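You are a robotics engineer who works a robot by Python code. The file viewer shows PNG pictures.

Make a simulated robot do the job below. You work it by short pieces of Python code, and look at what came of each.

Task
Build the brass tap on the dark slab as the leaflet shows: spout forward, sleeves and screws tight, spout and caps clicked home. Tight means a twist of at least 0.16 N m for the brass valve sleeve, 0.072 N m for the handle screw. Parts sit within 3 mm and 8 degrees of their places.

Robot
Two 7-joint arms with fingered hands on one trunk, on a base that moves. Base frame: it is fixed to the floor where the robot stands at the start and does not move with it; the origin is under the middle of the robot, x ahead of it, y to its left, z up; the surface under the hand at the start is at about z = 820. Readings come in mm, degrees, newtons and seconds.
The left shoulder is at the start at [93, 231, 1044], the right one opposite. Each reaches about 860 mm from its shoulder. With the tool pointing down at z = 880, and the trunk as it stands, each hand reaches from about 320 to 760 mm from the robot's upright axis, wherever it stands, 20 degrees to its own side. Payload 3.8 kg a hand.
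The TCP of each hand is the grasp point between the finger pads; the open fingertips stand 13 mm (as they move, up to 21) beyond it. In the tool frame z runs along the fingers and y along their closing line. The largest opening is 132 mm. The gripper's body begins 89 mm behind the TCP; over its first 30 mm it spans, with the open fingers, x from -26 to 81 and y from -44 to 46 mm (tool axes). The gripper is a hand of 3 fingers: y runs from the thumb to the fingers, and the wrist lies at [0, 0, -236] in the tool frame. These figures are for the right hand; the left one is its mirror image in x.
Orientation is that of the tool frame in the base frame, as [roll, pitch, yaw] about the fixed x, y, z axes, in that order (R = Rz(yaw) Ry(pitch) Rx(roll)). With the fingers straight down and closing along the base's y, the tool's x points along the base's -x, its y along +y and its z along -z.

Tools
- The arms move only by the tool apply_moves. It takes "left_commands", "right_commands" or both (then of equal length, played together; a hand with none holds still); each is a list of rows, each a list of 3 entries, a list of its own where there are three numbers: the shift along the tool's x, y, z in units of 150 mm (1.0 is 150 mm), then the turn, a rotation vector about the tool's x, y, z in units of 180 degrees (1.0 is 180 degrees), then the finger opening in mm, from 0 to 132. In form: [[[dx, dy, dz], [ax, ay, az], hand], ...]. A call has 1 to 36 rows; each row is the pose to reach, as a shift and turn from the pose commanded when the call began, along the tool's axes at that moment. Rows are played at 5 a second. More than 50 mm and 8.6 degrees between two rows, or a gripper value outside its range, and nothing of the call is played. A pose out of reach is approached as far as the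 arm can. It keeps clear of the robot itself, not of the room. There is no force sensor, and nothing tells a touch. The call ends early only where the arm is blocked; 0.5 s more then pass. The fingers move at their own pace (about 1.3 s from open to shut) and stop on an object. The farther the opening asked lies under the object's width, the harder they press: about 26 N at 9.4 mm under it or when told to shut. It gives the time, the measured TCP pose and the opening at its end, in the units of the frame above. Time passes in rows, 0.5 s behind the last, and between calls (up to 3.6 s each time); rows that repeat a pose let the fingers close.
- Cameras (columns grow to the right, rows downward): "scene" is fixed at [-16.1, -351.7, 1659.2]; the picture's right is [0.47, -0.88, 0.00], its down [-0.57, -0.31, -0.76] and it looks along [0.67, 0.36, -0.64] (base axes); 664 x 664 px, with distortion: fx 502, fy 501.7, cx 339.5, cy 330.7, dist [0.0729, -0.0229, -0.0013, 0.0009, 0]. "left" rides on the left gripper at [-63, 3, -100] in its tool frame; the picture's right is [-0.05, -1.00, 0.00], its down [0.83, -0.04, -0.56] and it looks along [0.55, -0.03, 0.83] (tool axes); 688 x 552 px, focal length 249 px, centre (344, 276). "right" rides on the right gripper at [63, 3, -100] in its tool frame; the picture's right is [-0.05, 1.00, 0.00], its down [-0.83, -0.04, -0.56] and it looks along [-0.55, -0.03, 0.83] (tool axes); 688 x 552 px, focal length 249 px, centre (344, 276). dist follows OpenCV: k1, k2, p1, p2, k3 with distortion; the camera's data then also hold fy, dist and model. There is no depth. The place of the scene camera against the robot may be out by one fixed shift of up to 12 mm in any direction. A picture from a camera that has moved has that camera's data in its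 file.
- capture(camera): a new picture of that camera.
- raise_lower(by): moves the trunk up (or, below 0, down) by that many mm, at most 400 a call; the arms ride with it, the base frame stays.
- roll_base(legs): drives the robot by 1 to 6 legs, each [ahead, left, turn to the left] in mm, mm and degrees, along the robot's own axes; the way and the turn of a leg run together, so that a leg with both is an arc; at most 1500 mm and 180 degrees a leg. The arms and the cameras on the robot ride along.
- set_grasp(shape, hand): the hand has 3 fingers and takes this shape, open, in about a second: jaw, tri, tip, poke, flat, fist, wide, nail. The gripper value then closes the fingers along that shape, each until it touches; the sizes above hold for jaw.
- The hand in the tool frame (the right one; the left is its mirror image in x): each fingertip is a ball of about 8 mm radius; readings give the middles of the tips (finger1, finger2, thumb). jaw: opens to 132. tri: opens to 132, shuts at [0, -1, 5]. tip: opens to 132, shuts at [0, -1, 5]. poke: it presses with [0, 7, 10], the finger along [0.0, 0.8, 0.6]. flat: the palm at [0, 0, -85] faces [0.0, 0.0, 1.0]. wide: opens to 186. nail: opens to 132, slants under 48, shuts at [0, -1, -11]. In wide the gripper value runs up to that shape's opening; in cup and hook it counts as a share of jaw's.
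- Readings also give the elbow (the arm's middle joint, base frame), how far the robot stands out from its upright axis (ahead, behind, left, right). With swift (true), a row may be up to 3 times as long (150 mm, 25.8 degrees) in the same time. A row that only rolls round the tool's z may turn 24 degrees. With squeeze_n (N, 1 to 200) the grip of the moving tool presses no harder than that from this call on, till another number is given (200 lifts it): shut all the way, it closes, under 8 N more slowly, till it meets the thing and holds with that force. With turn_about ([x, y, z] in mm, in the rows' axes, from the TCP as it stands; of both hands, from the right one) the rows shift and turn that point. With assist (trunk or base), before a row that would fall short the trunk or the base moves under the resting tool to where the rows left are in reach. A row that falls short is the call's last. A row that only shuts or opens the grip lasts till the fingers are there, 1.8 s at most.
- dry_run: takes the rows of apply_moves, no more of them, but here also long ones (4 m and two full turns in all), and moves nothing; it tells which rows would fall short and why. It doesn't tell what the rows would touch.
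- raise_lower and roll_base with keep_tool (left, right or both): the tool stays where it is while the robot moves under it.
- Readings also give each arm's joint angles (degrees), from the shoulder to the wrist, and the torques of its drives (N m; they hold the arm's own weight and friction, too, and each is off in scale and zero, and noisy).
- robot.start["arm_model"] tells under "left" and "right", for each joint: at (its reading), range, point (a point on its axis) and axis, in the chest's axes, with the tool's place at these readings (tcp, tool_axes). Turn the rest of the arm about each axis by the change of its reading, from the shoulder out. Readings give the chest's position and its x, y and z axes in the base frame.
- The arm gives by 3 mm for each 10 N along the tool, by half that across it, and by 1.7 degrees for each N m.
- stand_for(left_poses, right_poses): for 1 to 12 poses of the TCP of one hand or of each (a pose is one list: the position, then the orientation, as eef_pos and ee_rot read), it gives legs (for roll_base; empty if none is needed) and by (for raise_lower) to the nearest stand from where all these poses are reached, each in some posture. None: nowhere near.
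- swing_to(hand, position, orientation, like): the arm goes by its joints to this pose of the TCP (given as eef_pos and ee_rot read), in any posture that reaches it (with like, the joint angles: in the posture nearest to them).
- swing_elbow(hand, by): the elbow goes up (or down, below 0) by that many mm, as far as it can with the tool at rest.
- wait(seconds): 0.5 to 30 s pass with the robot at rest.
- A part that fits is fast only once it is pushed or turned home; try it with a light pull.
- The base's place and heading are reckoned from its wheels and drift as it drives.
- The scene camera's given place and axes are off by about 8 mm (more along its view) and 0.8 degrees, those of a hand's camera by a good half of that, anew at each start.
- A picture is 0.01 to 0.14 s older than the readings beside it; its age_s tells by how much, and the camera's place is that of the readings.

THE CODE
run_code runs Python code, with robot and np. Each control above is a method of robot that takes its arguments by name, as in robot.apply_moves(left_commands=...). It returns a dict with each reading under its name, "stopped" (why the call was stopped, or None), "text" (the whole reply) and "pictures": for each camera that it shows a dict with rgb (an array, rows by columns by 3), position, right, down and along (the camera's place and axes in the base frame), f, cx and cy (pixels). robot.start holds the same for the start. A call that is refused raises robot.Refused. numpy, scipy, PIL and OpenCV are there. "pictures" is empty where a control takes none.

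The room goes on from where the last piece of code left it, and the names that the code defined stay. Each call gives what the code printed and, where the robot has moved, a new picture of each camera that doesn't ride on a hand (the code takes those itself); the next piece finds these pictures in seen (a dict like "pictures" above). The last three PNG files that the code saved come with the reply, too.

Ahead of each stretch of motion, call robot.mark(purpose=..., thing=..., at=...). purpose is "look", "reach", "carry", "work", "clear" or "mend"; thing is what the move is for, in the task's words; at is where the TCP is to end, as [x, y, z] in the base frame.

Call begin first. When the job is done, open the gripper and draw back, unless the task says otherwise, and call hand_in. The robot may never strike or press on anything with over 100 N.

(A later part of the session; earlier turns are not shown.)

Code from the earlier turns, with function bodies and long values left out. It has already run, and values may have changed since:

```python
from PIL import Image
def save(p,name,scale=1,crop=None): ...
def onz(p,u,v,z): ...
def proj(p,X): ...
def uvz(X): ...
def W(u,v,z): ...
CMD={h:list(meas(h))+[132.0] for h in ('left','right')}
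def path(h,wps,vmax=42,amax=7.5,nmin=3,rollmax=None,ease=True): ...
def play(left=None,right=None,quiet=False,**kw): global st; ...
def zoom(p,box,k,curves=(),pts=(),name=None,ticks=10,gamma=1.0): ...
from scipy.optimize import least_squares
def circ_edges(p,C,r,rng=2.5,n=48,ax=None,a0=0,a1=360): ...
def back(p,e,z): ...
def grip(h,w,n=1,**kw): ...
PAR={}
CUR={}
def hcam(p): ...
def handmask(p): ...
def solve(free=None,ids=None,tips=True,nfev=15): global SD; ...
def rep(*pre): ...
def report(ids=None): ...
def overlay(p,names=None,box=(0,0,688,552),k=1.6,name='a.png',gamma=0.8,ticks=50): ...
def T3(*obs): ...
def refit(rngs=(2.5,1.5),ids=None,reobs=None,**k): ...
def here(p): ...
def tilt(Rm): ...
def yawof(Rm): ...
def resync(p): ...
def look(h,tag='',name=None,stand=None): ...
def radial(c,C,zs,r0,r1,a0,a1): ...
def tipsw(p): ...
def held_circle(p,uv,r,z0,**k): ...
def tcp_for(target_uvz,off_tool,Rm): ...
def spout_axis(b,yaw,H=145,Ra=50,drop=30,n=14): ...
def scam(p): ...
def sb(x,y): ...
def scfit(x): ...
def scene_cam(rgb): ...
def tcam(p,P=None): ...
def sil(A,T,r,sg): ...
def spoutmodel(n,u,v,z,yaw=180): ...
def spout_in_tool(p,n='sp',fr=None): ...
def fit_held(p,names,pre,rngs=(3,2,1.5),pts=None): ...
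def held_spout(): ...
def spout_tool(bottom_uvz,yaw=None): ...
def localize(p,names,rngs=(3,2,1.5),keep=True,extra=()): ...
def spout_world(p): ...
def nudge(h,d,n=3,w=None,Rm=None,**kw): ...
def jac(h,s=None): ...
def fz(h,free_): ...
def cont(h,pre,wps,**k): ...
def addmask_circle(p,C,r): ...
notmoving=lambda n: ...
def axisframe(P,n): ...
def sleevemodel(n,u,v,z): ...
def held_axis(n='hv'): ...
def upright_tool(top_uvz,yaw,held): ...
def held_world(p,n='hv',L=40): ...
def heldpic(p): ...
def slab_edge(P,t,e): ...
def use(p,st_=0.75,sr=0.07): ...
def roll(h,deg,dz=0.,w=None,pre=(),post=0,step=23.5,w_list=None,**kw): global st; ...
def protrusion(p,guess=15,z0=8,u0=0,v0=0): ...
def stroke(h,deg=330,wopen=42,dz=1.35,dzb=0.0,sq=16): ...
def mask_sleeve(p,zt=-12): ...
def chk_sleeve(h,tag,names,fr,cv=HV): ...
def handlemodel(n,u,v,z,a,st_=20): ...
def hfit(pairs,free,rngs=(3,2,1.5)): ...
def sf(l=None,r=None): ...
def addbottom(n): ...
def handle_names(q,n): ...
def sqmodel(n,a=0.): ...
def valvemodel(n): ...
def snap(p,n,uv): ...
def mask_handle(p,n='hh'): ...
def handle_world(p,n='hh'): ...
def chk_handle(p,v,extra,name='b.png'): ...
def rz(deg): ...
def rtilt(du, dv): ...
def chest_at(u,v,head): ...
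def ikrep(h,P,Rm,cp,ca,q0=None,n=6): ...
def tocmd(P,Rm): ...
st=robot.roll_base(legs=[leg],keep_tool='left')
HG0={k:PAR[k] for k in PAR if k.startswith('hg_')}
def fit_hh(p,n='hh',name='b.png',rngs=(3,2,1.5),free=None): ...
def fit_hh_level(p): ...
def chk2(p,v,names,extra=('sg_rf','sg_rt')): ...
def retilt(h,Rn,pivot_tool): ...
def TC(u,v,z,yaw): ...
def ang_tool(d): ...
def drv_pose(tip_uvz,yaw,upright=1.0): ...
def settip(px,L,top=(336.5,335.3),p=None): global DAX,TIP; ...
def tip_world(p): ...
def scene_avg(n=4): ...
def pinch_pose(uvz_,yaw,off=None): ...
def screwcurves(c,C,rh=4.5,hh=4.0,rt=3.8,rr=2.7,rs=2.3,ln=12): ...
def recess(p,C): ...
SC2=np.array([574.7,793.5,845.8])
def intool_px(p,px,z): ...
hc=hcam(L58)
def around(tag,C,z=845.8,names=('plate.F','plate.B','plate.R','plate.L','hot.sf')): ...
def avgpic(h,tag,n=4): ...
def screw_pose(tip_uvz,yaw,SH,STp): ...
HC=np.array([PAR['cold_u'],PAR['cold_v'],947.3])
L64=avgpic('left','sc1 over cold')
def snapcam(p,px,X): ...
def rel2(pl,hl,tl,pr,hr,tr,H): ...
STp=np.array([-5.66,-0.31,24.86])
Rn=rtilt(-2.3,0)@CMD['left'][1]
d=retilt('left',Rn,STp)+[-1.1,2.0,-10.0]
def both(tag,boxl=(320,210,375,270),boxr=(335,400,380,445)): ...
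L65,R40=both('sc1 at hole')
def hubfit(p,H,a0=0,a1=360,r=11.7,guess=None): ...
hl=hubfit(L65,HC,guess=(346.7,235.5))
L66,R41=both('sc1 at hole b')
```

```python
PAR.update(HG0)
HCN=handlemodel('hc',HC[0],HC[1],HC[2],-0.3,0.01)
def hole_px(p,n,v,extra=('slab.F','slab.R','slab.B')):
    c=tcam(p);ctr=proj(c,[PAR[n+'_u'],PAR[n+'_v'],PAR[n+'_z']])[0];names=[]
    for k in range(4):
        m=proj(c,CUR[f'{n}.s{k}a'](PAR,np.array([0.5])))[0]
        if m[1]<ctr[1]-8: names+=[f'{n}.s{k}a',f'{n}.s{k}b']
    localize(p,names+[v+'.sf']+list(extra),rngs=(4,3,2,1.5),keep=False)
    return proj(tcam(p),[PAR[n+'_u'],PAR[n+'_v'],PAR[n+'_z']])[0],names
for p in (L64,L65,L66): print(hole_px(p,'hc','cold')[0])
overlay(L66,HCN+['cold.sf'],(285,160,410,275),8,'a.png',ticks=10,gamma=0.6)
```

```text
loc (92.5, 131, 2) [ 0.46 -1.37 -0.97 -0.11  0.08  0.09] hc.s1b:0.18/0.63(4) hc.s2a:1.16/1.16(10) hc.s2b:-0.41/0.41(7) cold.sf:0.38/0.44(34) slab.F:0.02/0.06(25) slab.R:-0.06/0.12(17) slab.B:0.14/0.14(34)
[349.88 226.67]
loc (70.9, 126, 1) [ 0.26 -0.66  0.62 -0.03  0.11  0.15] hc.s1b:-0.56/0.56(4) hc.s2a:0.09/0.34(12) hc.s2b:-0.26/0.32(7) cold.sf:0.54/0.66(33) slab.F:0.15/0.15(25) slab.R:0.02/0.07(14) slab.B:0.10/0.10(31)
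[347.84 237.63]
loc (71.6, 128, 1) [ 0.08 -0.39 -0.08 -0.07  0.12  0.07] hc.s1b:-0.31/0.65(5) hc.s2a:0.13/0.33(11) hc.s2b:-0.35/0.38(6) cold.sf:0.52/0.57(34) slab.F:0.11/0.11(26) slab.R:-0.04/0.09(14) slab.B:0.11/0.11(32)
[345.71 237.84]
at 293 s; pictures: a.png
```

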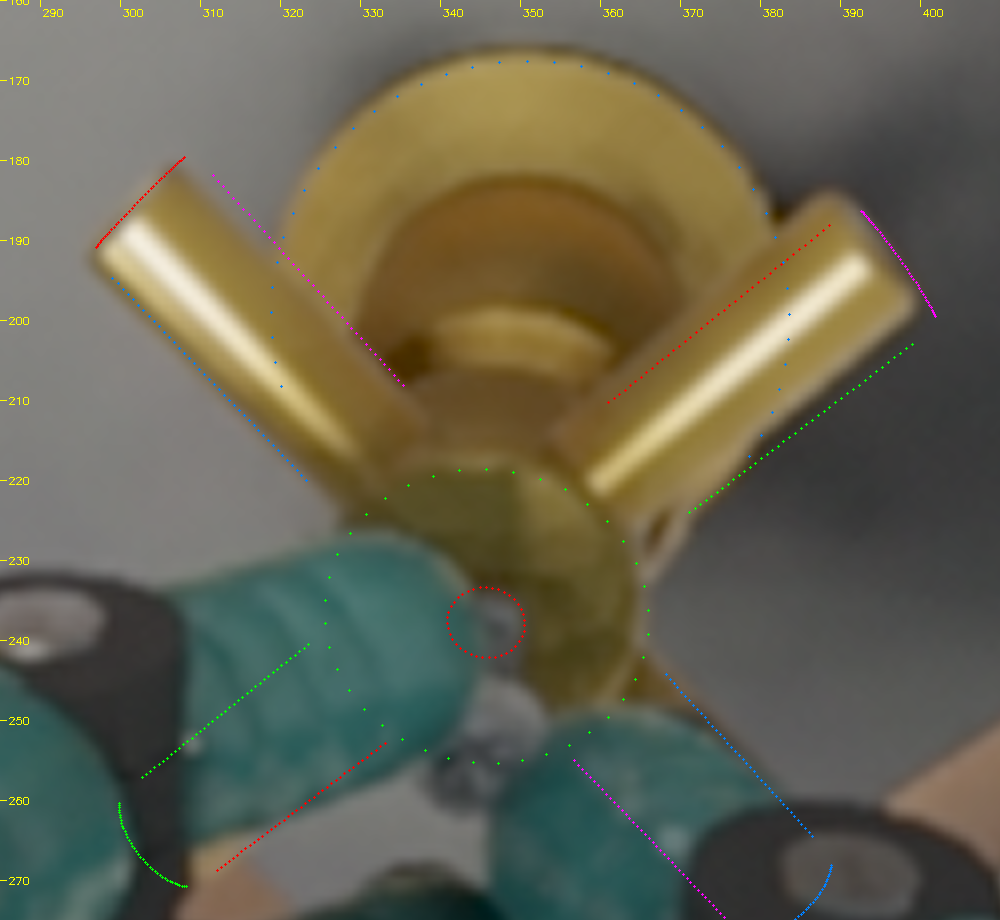

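```python
P,Rm,w=CMD['left'];d1=W(-0.15,-0.5,0)
play(left=[(P+d1*0.5,Rm,w),(P+d1+[0,0,-0.3],Rm,w),(P+d1+[0,0,-1.0],Rm,w),(P+d1+[0,0,-2.0],Rm,w),(P+d1+[0,0,-3.2],Rm,w),(P+d1+[0,0,-4.2],Rm,w)])
L67,R42=both('sc1 entering')
print(hole_px(L67,'hc','cold')[0]+[-0.7,-1.7],here(L67)[0],here(L66)[0])
```

```text
left t 294.3 pos [823.3 183.9 968. ] rot [175.8, -1.8, -64.6] w 0.3 err [ 1.42 -0.01  0.83] rerr [-0.16, -0.11, -0.07] q [123.8, 49.5, -92.4, 79.6, -66.7, 81.2, 98.8] elbow [727.7, 475.3, 1226.6]
sc1 entering # 221 tool uvz [718.3  447.05 968.34] err uvz [1.07 5.58 1.17] tilt [1.65 4.14] yaw 295.71 w 0.3
sc1 entering # 222 tool uvz [716.48 282.21 969.82] err uvz [3.19 5.44 1.82] tilt [ 0.17 -0.03] yaw 250.91 w 103.8
[[-11.9, 9.8, 6.1], [11.9, 3.3, 2.7], [0.1, -7.8, 4.1]]
loc (117.4, 113, 3) [ 0.9  -1.46  2.15  0.09  0.05  0.01] hc.s1a:-0.56/0.56(11) hc.s1b:0.10/0.22(14) hc.s2a:0.15/0.24(9) hc.s2b:-0.54/0.90(10) cold.sf:0.46/0.71(33) slab.F:0.22/0.28(23) slab.R:0.21/0.27(13)
[344.93 235.96] [719.63 445.98 970.49] [719.05 446.62 971.92]
at 294 s; pictures: scene, a.png
```

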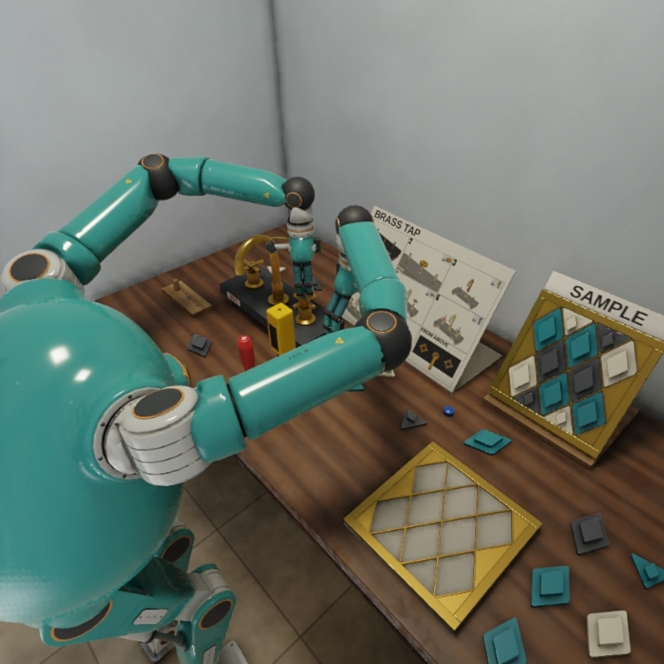

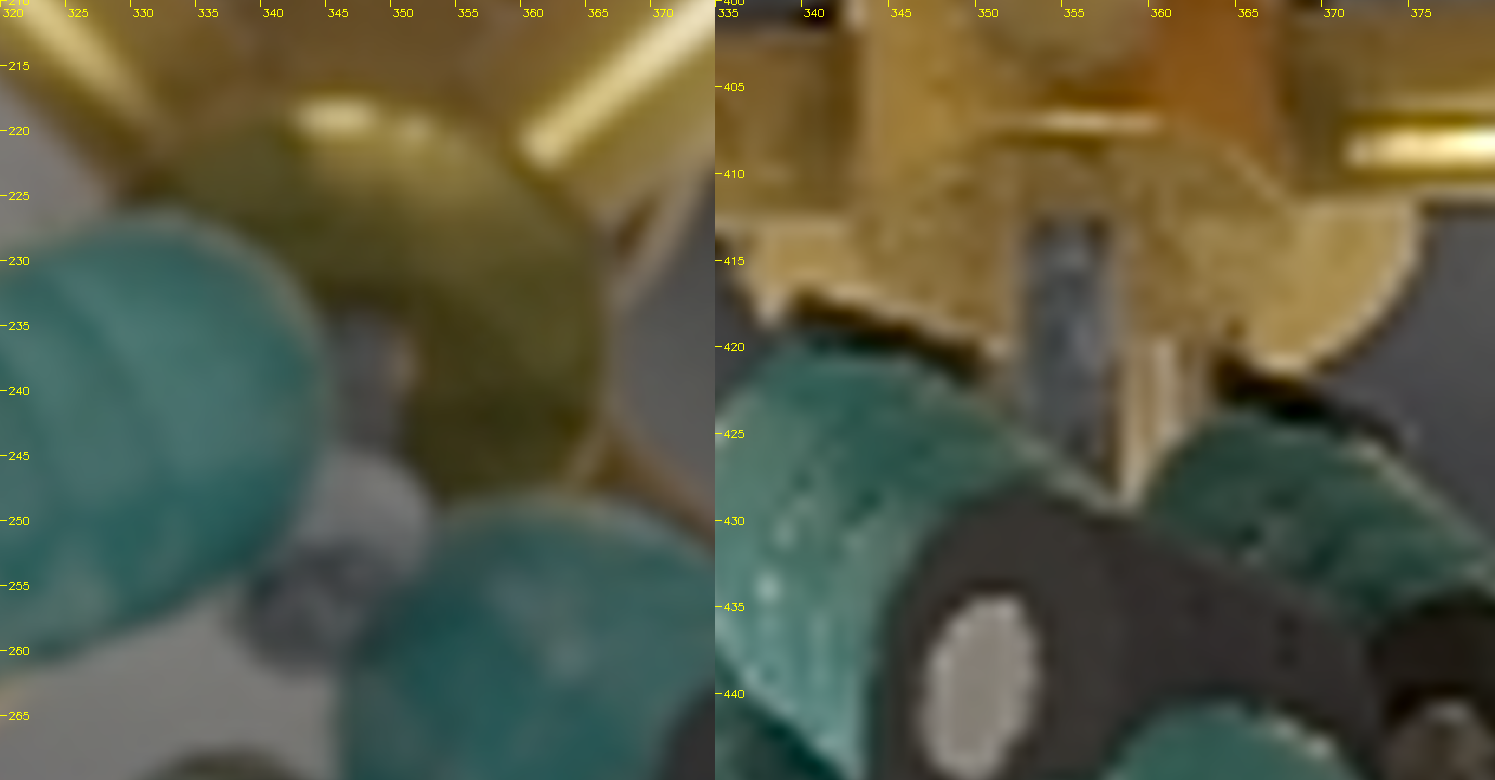

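```python
free_l=np.array(st['left_joint torques'])
nudge('left',(0,0,-4.0),n=4)
L68,R43=both('sc1 deeper');print('fz',fz('left',free_l))
```

```text
left t 295.3 pos [822.4 184.5 964.1] rot [176.0, -1.8, -64.7] w 0.3 err [0.52 0.59 0.93] rerr [-0.07, -0.29, -0.17] q [123.4, 49.7, -92.5, 80.2, -67.0, 80.7, 99.0] elbow [727.9, 474.5, 1226.6]
sc1 deeper # 223 tool uvz [718.08 447.82 962.93] err uvz [ 0.85  6.35 -0.24] tilt [1.52 4.02] yaw 295.86 w 0.3
sc1 deeper # 224 tool uvz [716.48 282.21 969.82] err uvz [3.19 5.44 1.82] tilt [ 0.17 -0.03] yaw 250.92 w 103.8
[[-11.9, 9.8, 6.1], [11.9, 3.3, 2.7], [0.1, -7.8, 4.1]]
fz 0.3274722012697926
at 295 s; pictures: scene, a.png
```

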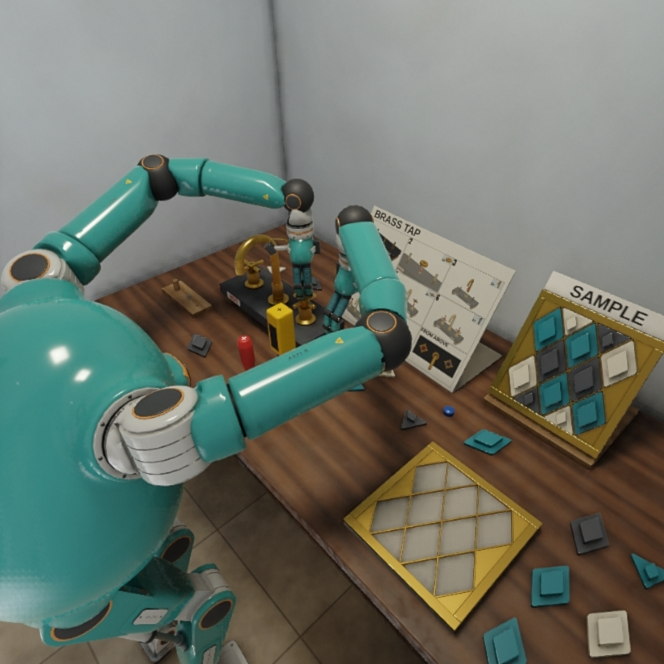

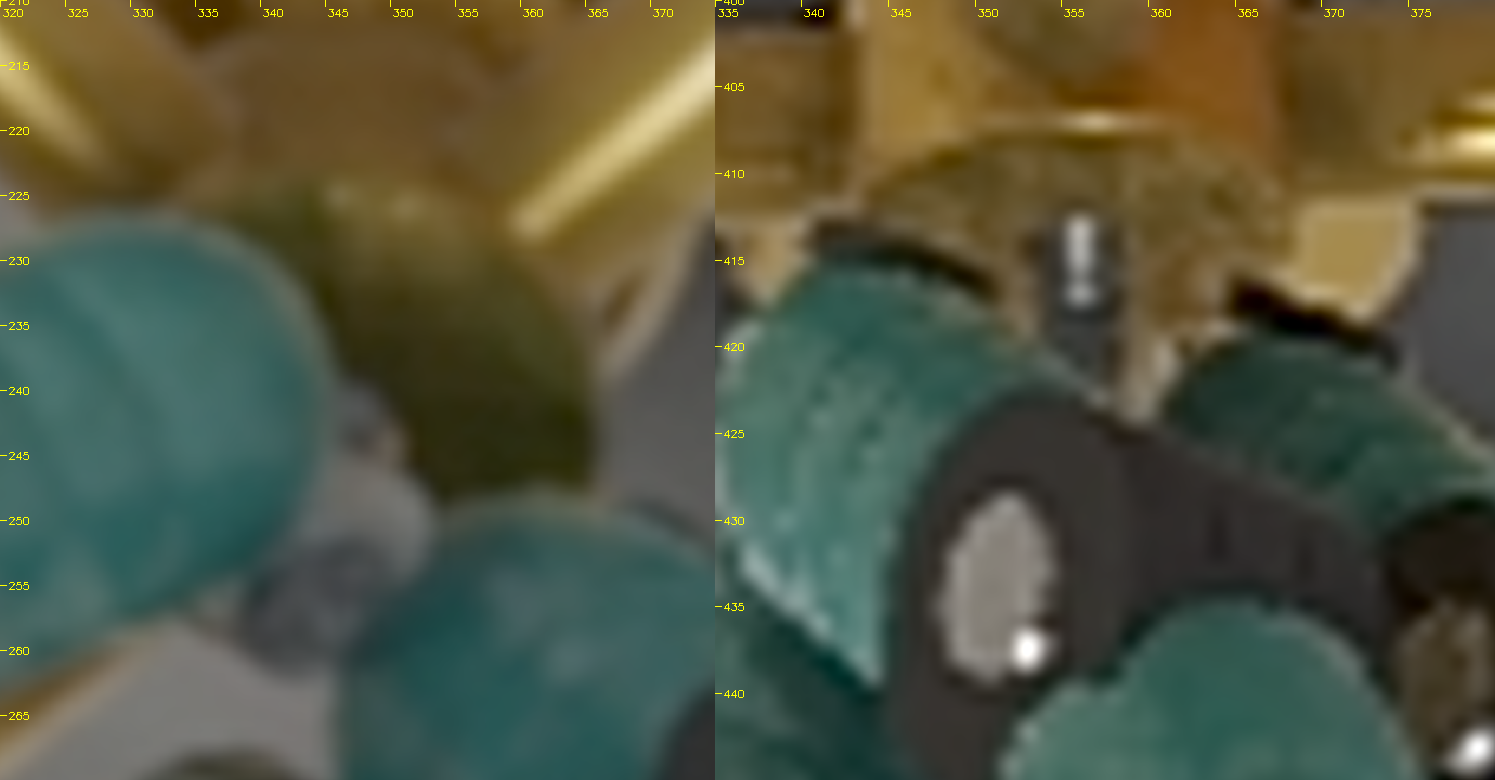

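```python
nudge('left',(0,0,-2.0),n=2,quiet=True)
grip('left',18)
L69,R44=both('sc1 released',boxl=(315,210,380,275),boxr=(330,395,385,450))
```

```text
left t 297.5 pos [823.  183.  962.2] rot [175.8, -1.7, -64.7] w 17.4 err [ 1.12 -0.91  1.03] rerr [-0.07, -0.06, -0.17] q [123.2, 49.6, -92.5, 80.2, -67.1, 80.5, 99.0] elbow [726.7, 475.9, 1224.0]
sc1 released # 225 tool uvz [717.34 447.37 960.7 ] err uvz [ 0.11  5.9  -0.47] tilt [1.57 4.16] yaw 295.89 w 17.4
sc1 released # 226 tool uvz [716.48 282.21 969.82] err uvz [3.19 5.44 1.82] tilt [ 0.17 -0.03] yaw 250.92 w 103.8
[[-11.8, 17.6, 5.9], [12.3, 15.7, 5.3], [0.4, -18.0, 3.3]]
at 298 s; pictures: scene, a.png
```

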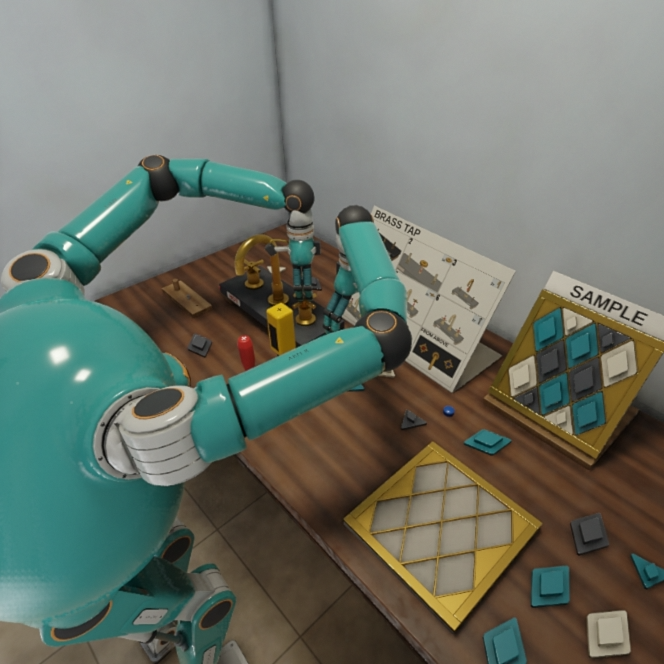

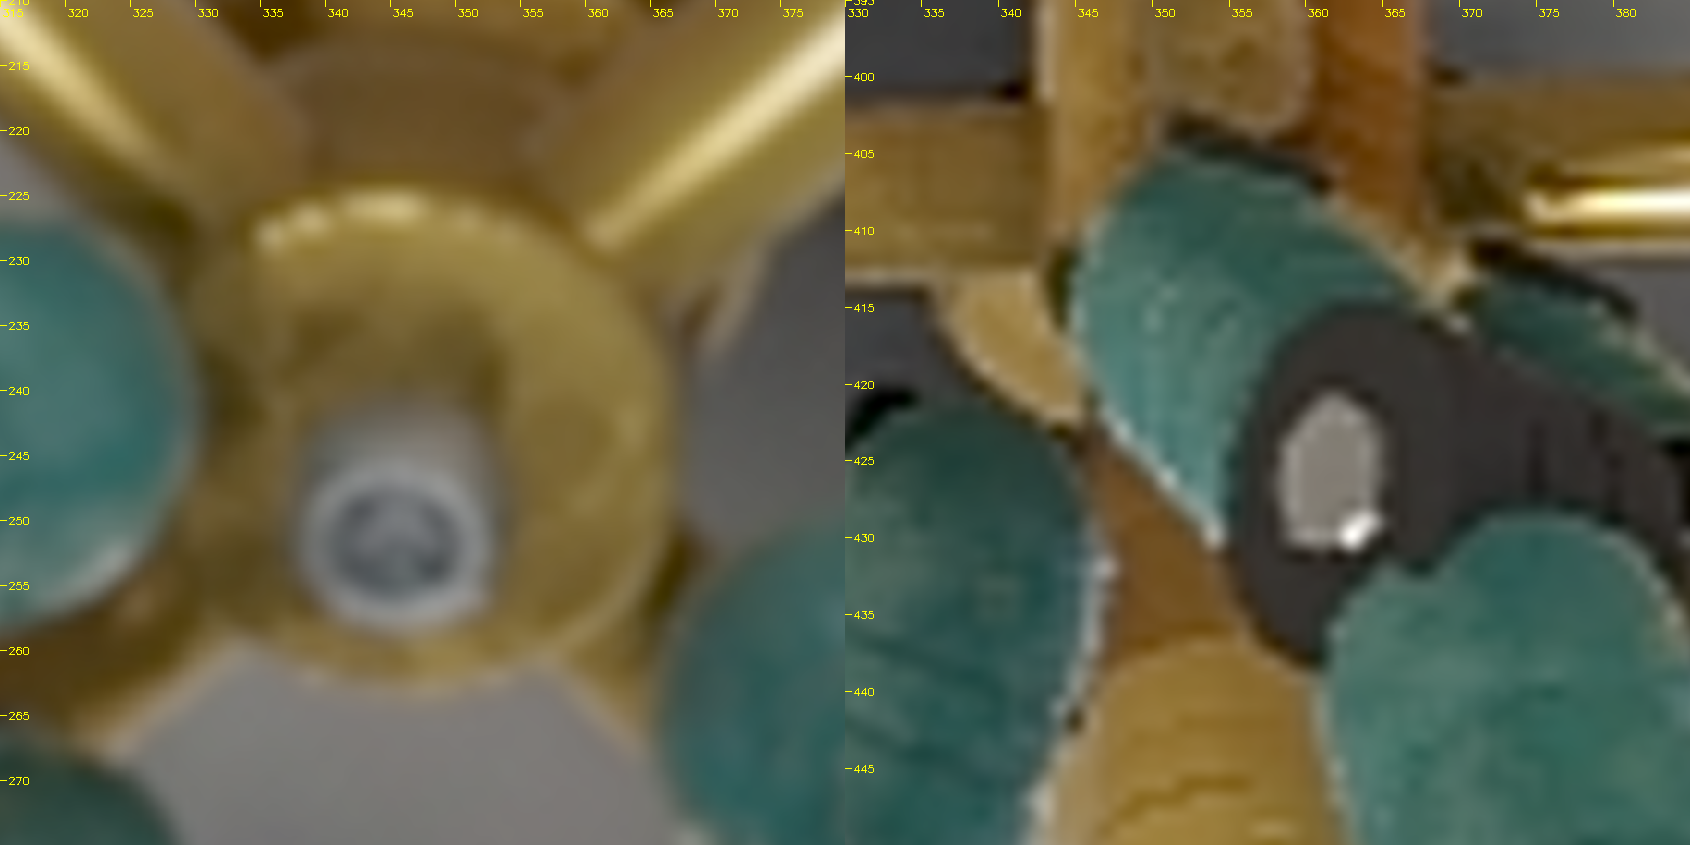

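```python
P,Rm,_=CMD['left']
Pa,Ra=pinch_pose([SC2[0],SC2[1],843.7+14],296)
robot.mark(purpose='reach',thing='second handle screw',at=[float(x) for x in Pa-[0,0,14]])
lp=path('left',[(P+[0,0,25],Rm,18),(*TC(640,450,1003,296),18),(*TC(535,475,1000,296),17),(*TC(515,610,965,296),16),(*TC(555,745,905,296),16),(Pa+W(-4,-8,16),Ra,16),(Pa,Ra,16)],vmax=38)
print(len(lp))
play(left=lp)
L70=look('left','over sc2','a.png')
localize(L70,['plate.F','plate.B','plate.R','plate.L','hot.sf'],keep=False)
px=recess(L70,SC2);s_=intool_px(L70,px,845.8);print(px,s_,here(L70)[0])
R45=avgpic('right','cold screw standing');zoom(R45,(330,395,385,440),18,name='b.png',gamma=0.7,ticks=5)
print([robot.capture(camera='left')['left_joint torques'][6] for k in range(6)])
```

```text
18
left t 301.6 pos [805.4 553.2 863.2] rot [179.7, -0.1, -64.1] w 16.2 err [ 1.06 -0.01  0.9 ] rerr [-0.22, 0.23, 0.4] q [105.2, 102.9, -100.0, 112.3, -81.5, 67.9, 74.7] elbow [602.9, 743.9, 1207.1]
over sc2 # 227 tool uvz [579.22 788.46 863.53] err uvz [-1.19  3.52  1.23] tilt [0.02 0.2 ] yaw 296.31 w 16.2
loc (64.5, 107, 2) [-0.67 -0.77 -0.45  0.05 -0.06 -0.16] plate.F:-0.37/0.40(38) plate.B:1.39/1.39(6) plate.L:0.02/0.08(42) hot.sf:0.01/0.19(21)
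[350.15 242.13] [-6.13 -2.41 17.27] [578.85 787.51 863.08]
cold screw standing # 228 tool uvz [716.41 281.41 969.15] err uvz [3.13 4.63 1.15] tilt [-0.07  0.05] yaw 250.99 w 103.8
Traceback (most recent call last):
  File "code201", line 12, in <module>
    print([robot.capture(camera='left')['left_joint torques'][6] for k in range(6)])
           ~~~~~~~~~~~~~~~~~~~~~~~~~~~~^^^^^^^^^^^^^^^^^^^^^^
KeyError: 'left_joint torques'
at 302 s; pictures: scene, a.png, b.png
```

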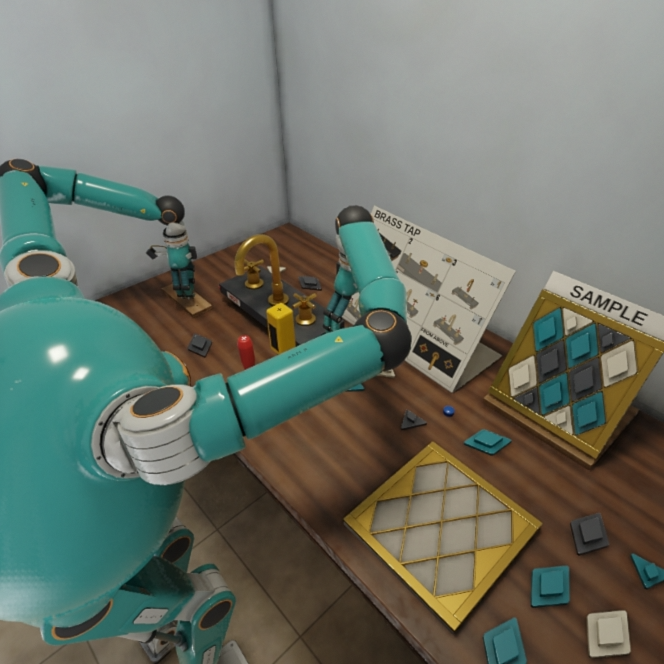

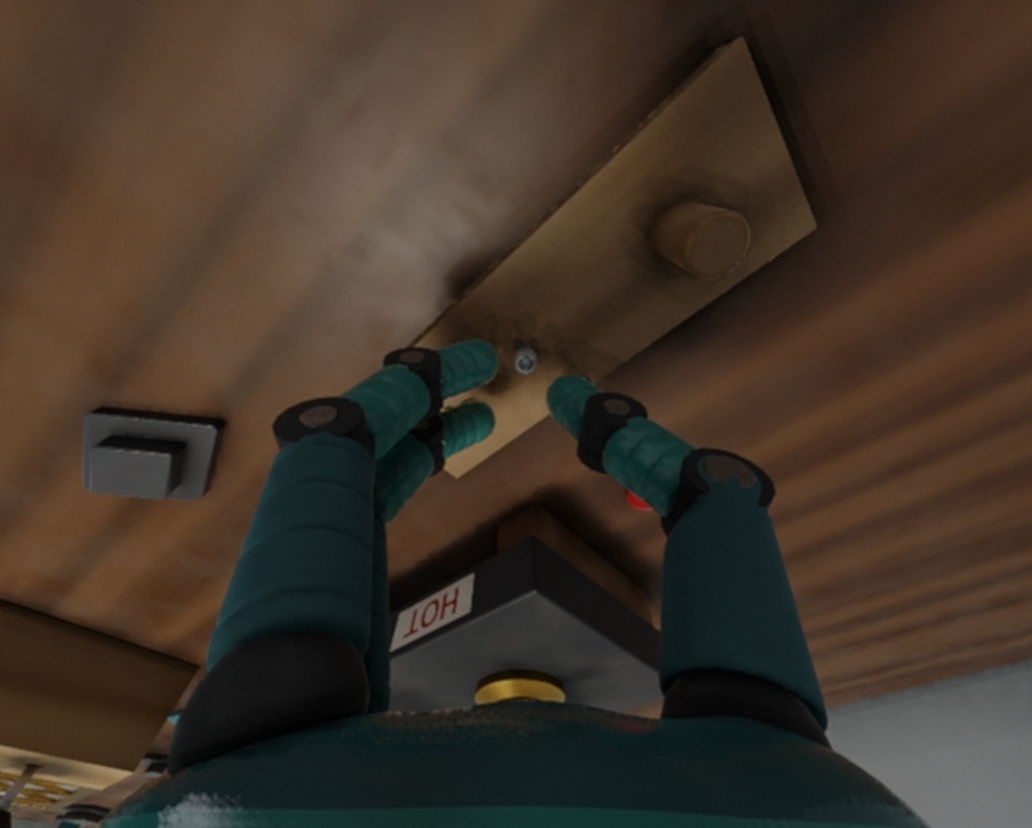

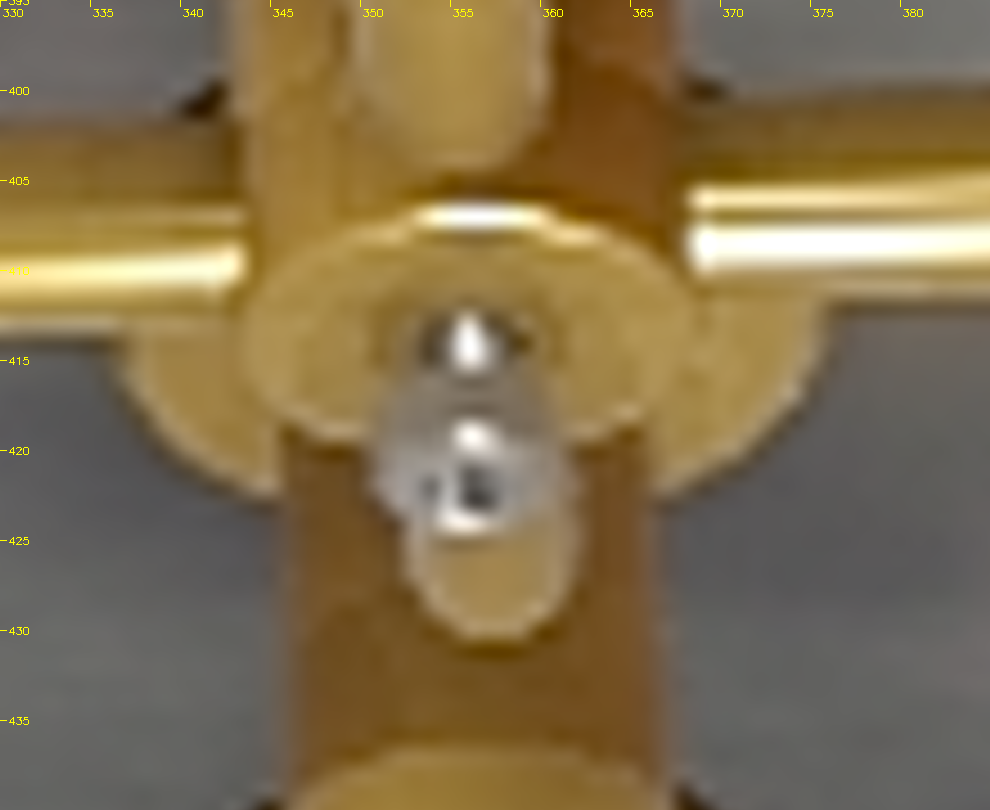

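```python
want=np.array([-5.9,0.7,2.6]);d=CMD['left'][1]@(s_-want);print(uvz(d))
nudge('left',uvz(d),n=6)
L71,s_=around('around sc2',SC2,names=('plate.F','plate.B','plate.L','hot.sf'))
```

```text
[  2.05   2.35 -14.67]
left t 303.2 pos [808.  554.9 848.8] rot [179.8, -0.1, -64.1] w 16.2 err [0.95 0.14 1.17] rerr [-0.18, 0.14, 0.4] q [103.4, 101.7, -100.6, 111.3, -82.4, 65.6, 74.7] elbow [605.0, 741.1, 1203.7]
around sc2 # 229 tool uvz [580.09 791.61 847.76] err uvz [-2.38  4.33  0.12] tilt [-0.11  0.1 ] yaw 296.3 w 16.2
loc (7.4, 88, 0) [-0.64  0.24  0.52 -0.03  0.01  0.05] plate.F:0.02/0.12(39) plate.B:-0.07/0.13(49)
[344.51 255.41] screw in tool [-5.9   0.72  2.46] tool [579.4  791.63 848.28] [[-12.4, 16.2, 5.2], [12.3, 15.7, 5.3], [-0.4, -17.5, 3.5]]
at 303 s; pictures: scene, b.png
```

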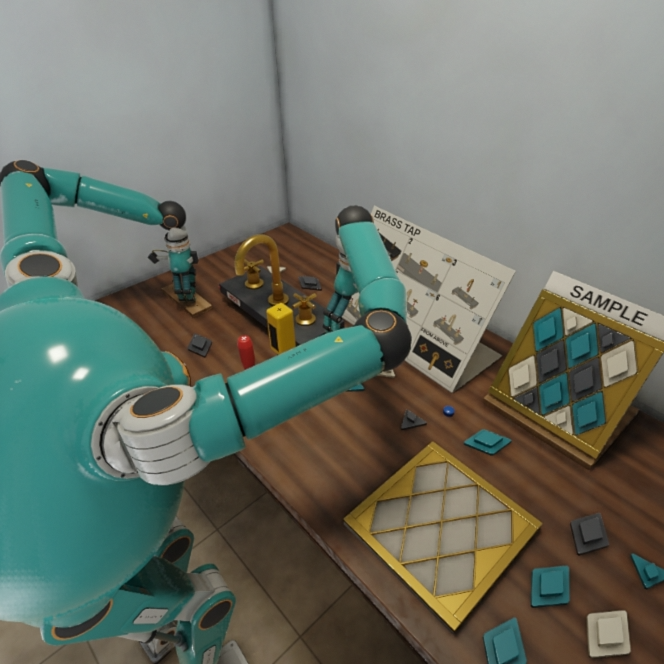

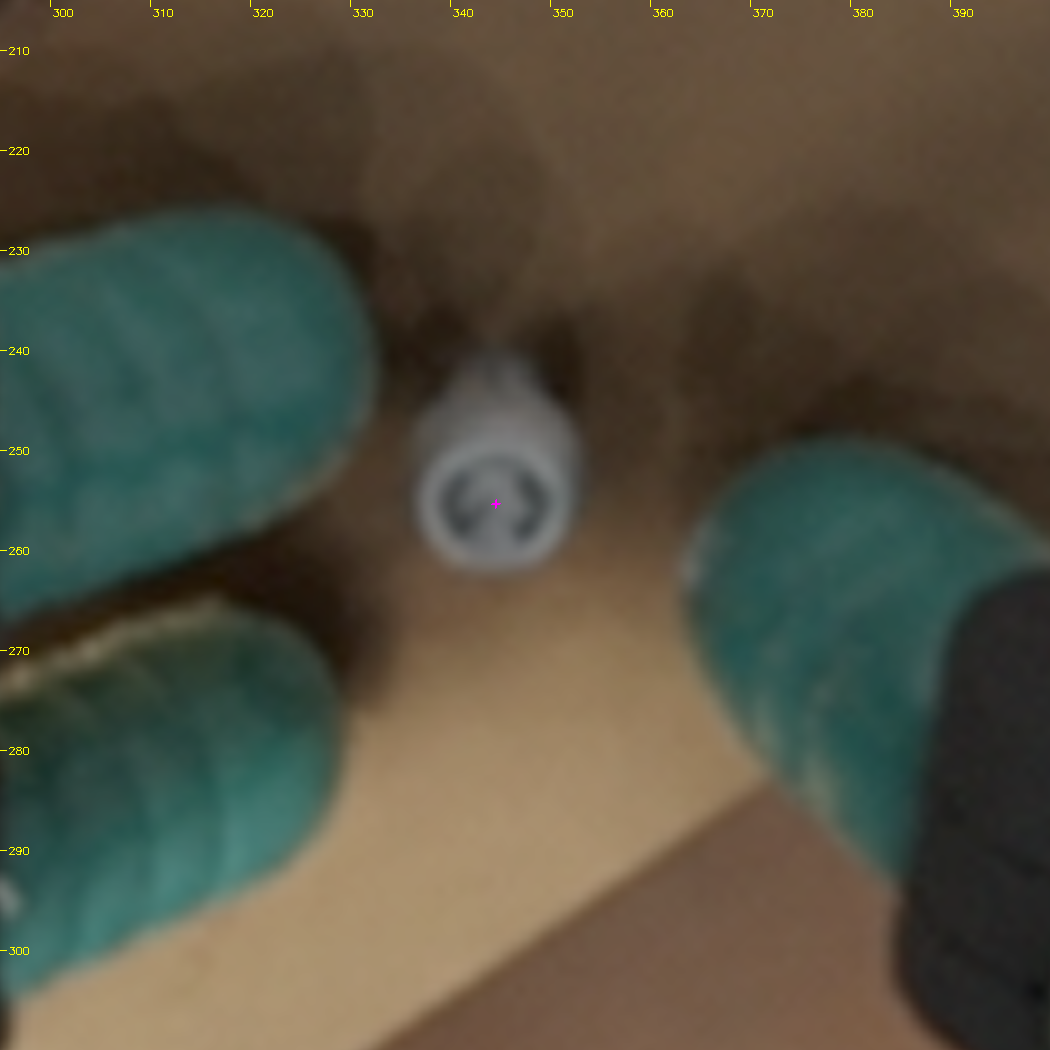

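```python
grip('left',1.5,squeeze_n=7);print(st['left_fingertips'])
robot.mark(purpose='carry',thing='second handle screw to the hot handle',at=[float(x) for x in W(714.6,667.7,962)])
nudge('left',(0,0,6),n=3);print(st['left_fingertips'])
L72=avgpic('left','sc2 lifted 6')
zoom(L72,(320,220,380,280),17,pts=[proj(hc,want)[0]],name='b.png',gamma=0.55,ticks=5)
```

```text
left t 303.9 pos [808.  554.6 849.2] rot [-180.0, -0.1, -64.2] w 1.8 err [ 0.95 -0.16  1.57] rerr [-0.09, -0.04, 0.3] q [103.4, 101.7, -100.6, 111.4, -82.4, 65.6, 74.7] elbow [605.0, 741.1, 1203.7]
[[-11.7, 10.7, 6.4], [11.4, 8.6, 5.4], [0.0, -10.6, 3.4]]
left t 304.9 pos [807.3 555.2 853.8] rot [179.9, -0.2, -64.2] w 1.0 err [0.25 0.44 0.17] rerr [-0.22, 0.0, 0.3] q [103.7, 102.2, -100.2, 111.5, -82.0, 66.3, 74.6] elbow [603.3, 743.7, 1203.8]
[[-12.1, 9.8, 5.3], [12.0, 2.6, 3.0], [-0.9, -8.6, 3.2]]
sc2 lifted 6 # 230 tool uvz [580.35 791.33 852.55] err uvz [-2.11  4.05 -1.09] tilt [-0.03  0.17] yaw 296.33 w 1.0
at 305 s; pictures: scene, b.png
```

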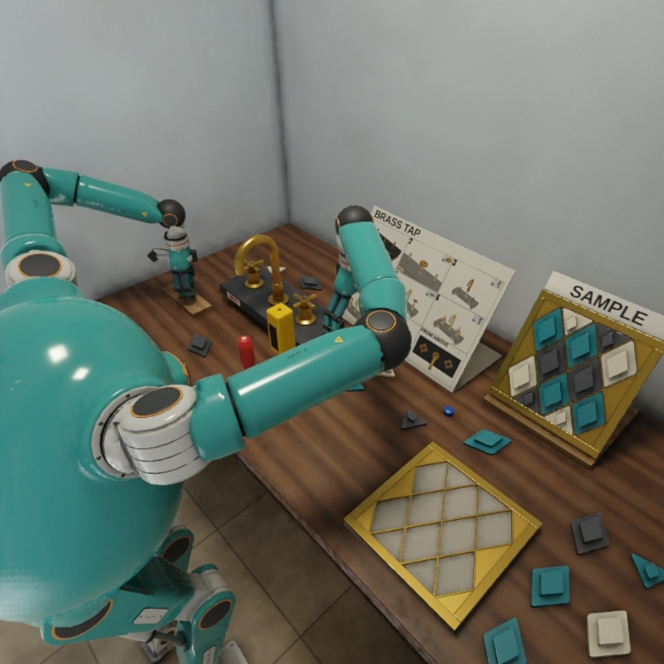

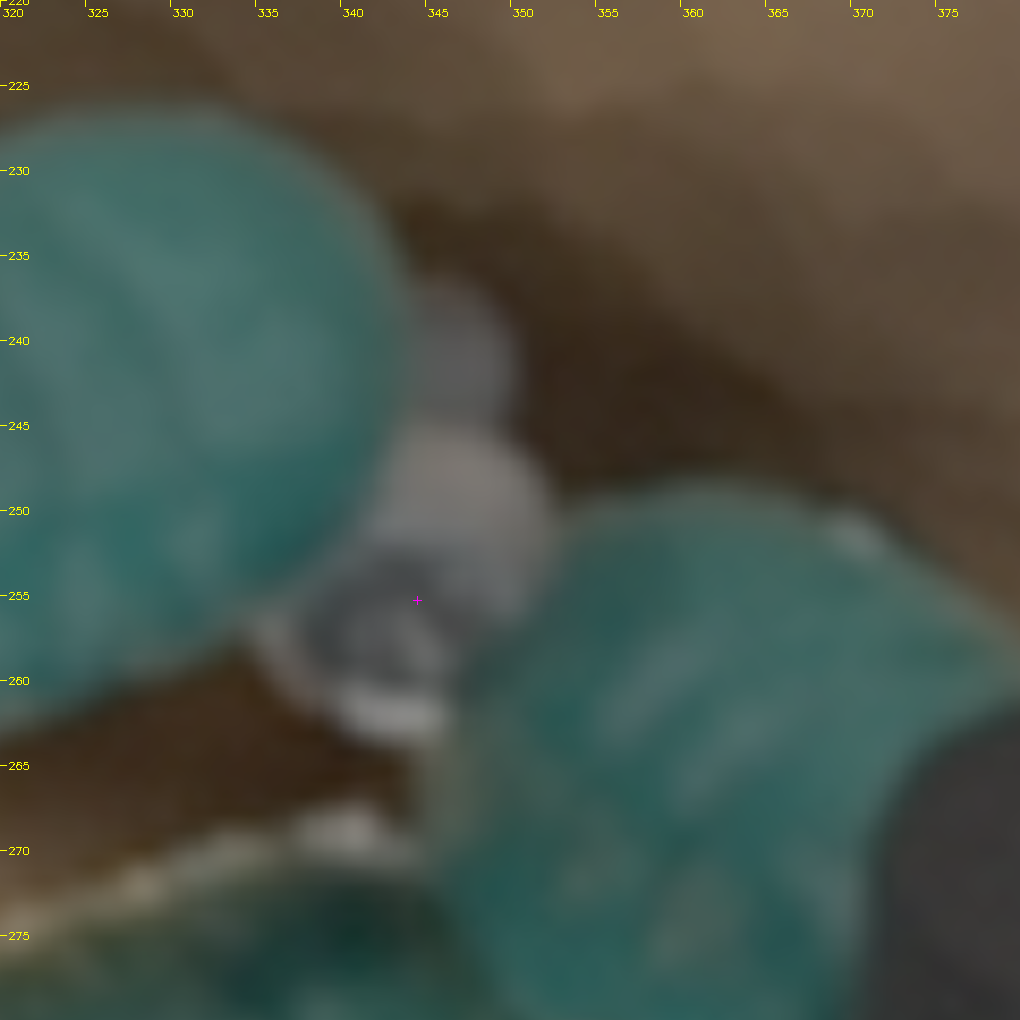

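```python
nudge('left',(0,0,18),n=5)
print(st['left_fingertips'])
L73=avgpic('left','sc2 out')
zoom(L73,(320,215,380,275),17,pts=[proj(hc,want)[0]],name='b.png',gamma=0.55,ticks=5)
```

```text
left t 306.3 pos [807.2 555.2 872.4] rot [179.9, -0.1, -64.2] w 1.0 err [0.15 0.44 0.77] rerr [-0.13, 0.05, 0.3] q [105.1, 103.3, -98.4, 111.8, -80.8, 69.4, 74.1] elbow [600.1, 748.6, 1207.3]
[[-12.1, 9.8, 5.3], [12.0, 2.6, 3.0], [-0.9, -8.6, 3.2]]
sc2 out # 231 tool uvz [580.98 789.84 871.37] err uvz [-1.48  2.56 -0.26] tilt [-0.15  0.2 ] yaw 296.35 w 1.0
at 306 s; pictures: scene, b.png
```

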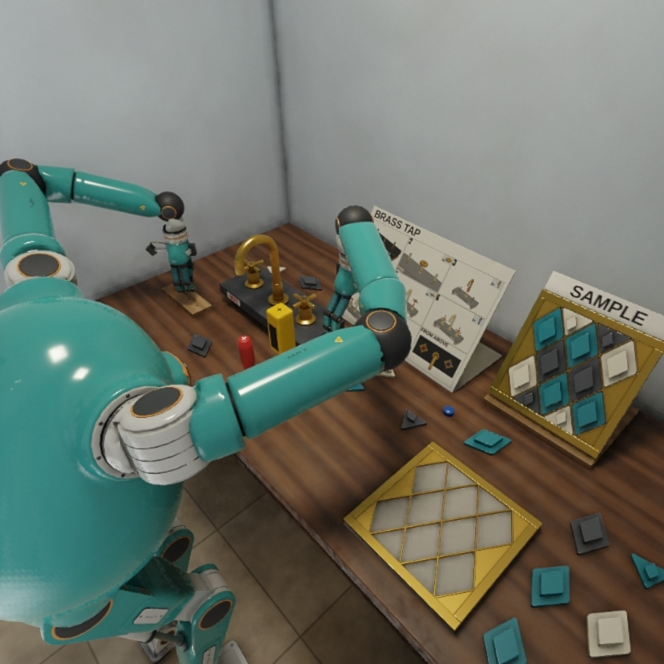

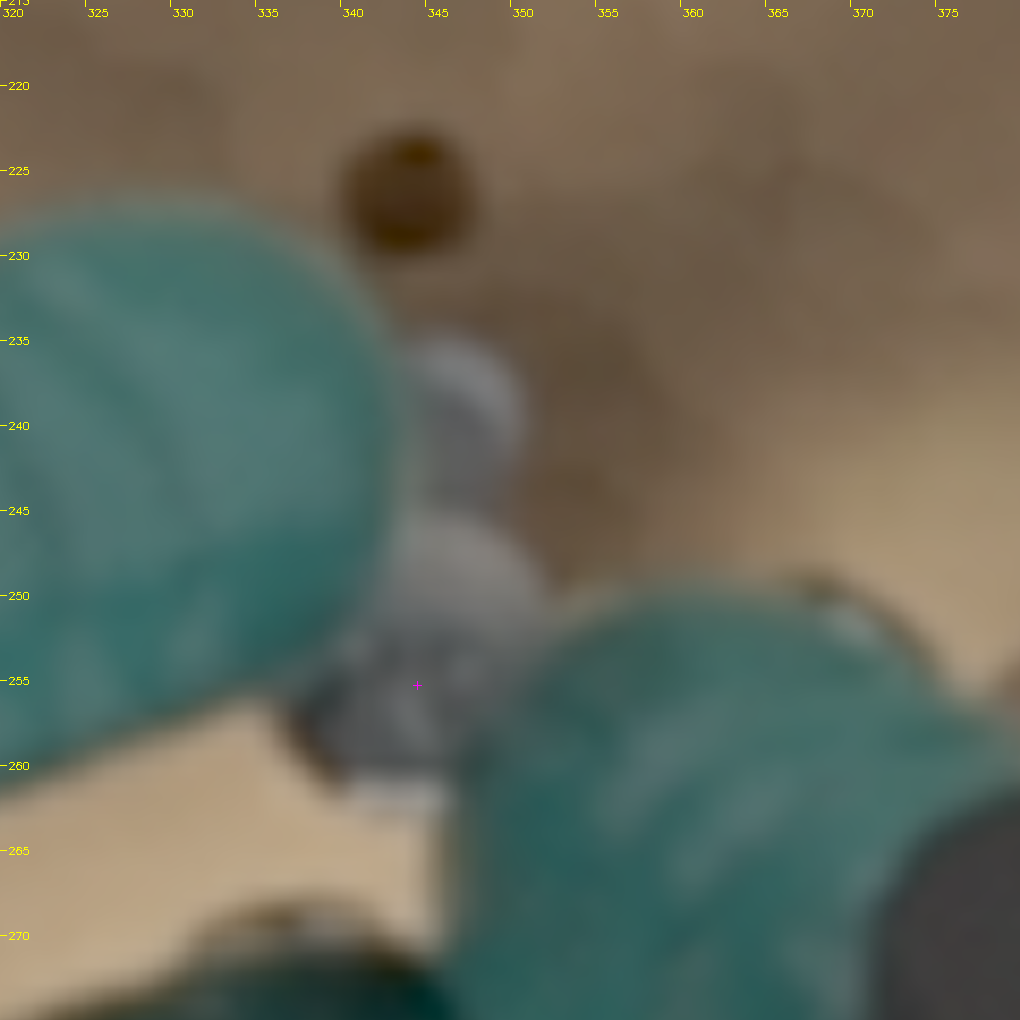

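```python
SH=onz(hc,342.9,256.7,2.1);STp=onz(hc,345.6,238.1,24.3);print(SH,STp)
HHOT=np.array([PAR['hot_u'],PAR['hot_v'],946.8])
Pe,Re=screw_pose(HHOT+[0,0,10],296,SH,STp)
lp=path('left',[(*TC(590,785,925,296),1.5),(*TC(640,740,985,296),1.5),(Pe+W(-10,9,9),Re,1.5),(Pe,Re,1.5)],vmax=22)
print(len(lp),tilt(Re));print(np.array([uvz(p[0]) for p in lp]).round().tolist())
play(left=lp)
print(st['left_fingertips'])
L74=avgpic('left','sc2 over hot');save(L74,'a.png',1.5)
zoom(L74,(315,200,380,270),15,name='b.png',gamma=0.6,ticks=5)
```

```text
[-5.32  1.5   2.1 ] [-5.11 -0.02 24.3 ]
13 [3.18 2.35]
[[583.0, 787.0, 882.0], [586.0, 785.0, 901.0], [591.0, 782.0, 921.0], [598.0, 776.0, 940.0], [610.0, 765.0, 959.0], [624.0, 752.0, 975.0], [638.0, 738.0, 984.0], [653.0, 724.0, 987.0], [669.0, 709.0, 988.0], [686.0, 692.0, 989.0], [702.0, 676.0, 990.0], [714.0, 665.0, 988.0], [720.0, 660.0, 981.0]]
left t 309.3 pos [895.5 389.3 979.6] rot [176.3, 0.4, -64.4] w 1.1 err [-0.28 -0.01 -1.39] rerr [-0.04, -0.26, 0.12] q [117.6, 73.5, -90.6, 81.1, -69.5, 88.7, 77.0] elbow [703.0, 610.7, 1221.4]
[[-12.5, 9.5, 5.2], [12.0, 2.6, 3.0], [1.0, -9.3, 3.1]]
sc2 over hot # 232 tool uvz [720.57 665.23 978.33] err uvz [ 0.34  5.49 -2.66] tilt [2.86 2.37] yaw 296.06 w 1.1
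at 309 s; pictures: scene, a.png, b.png
```

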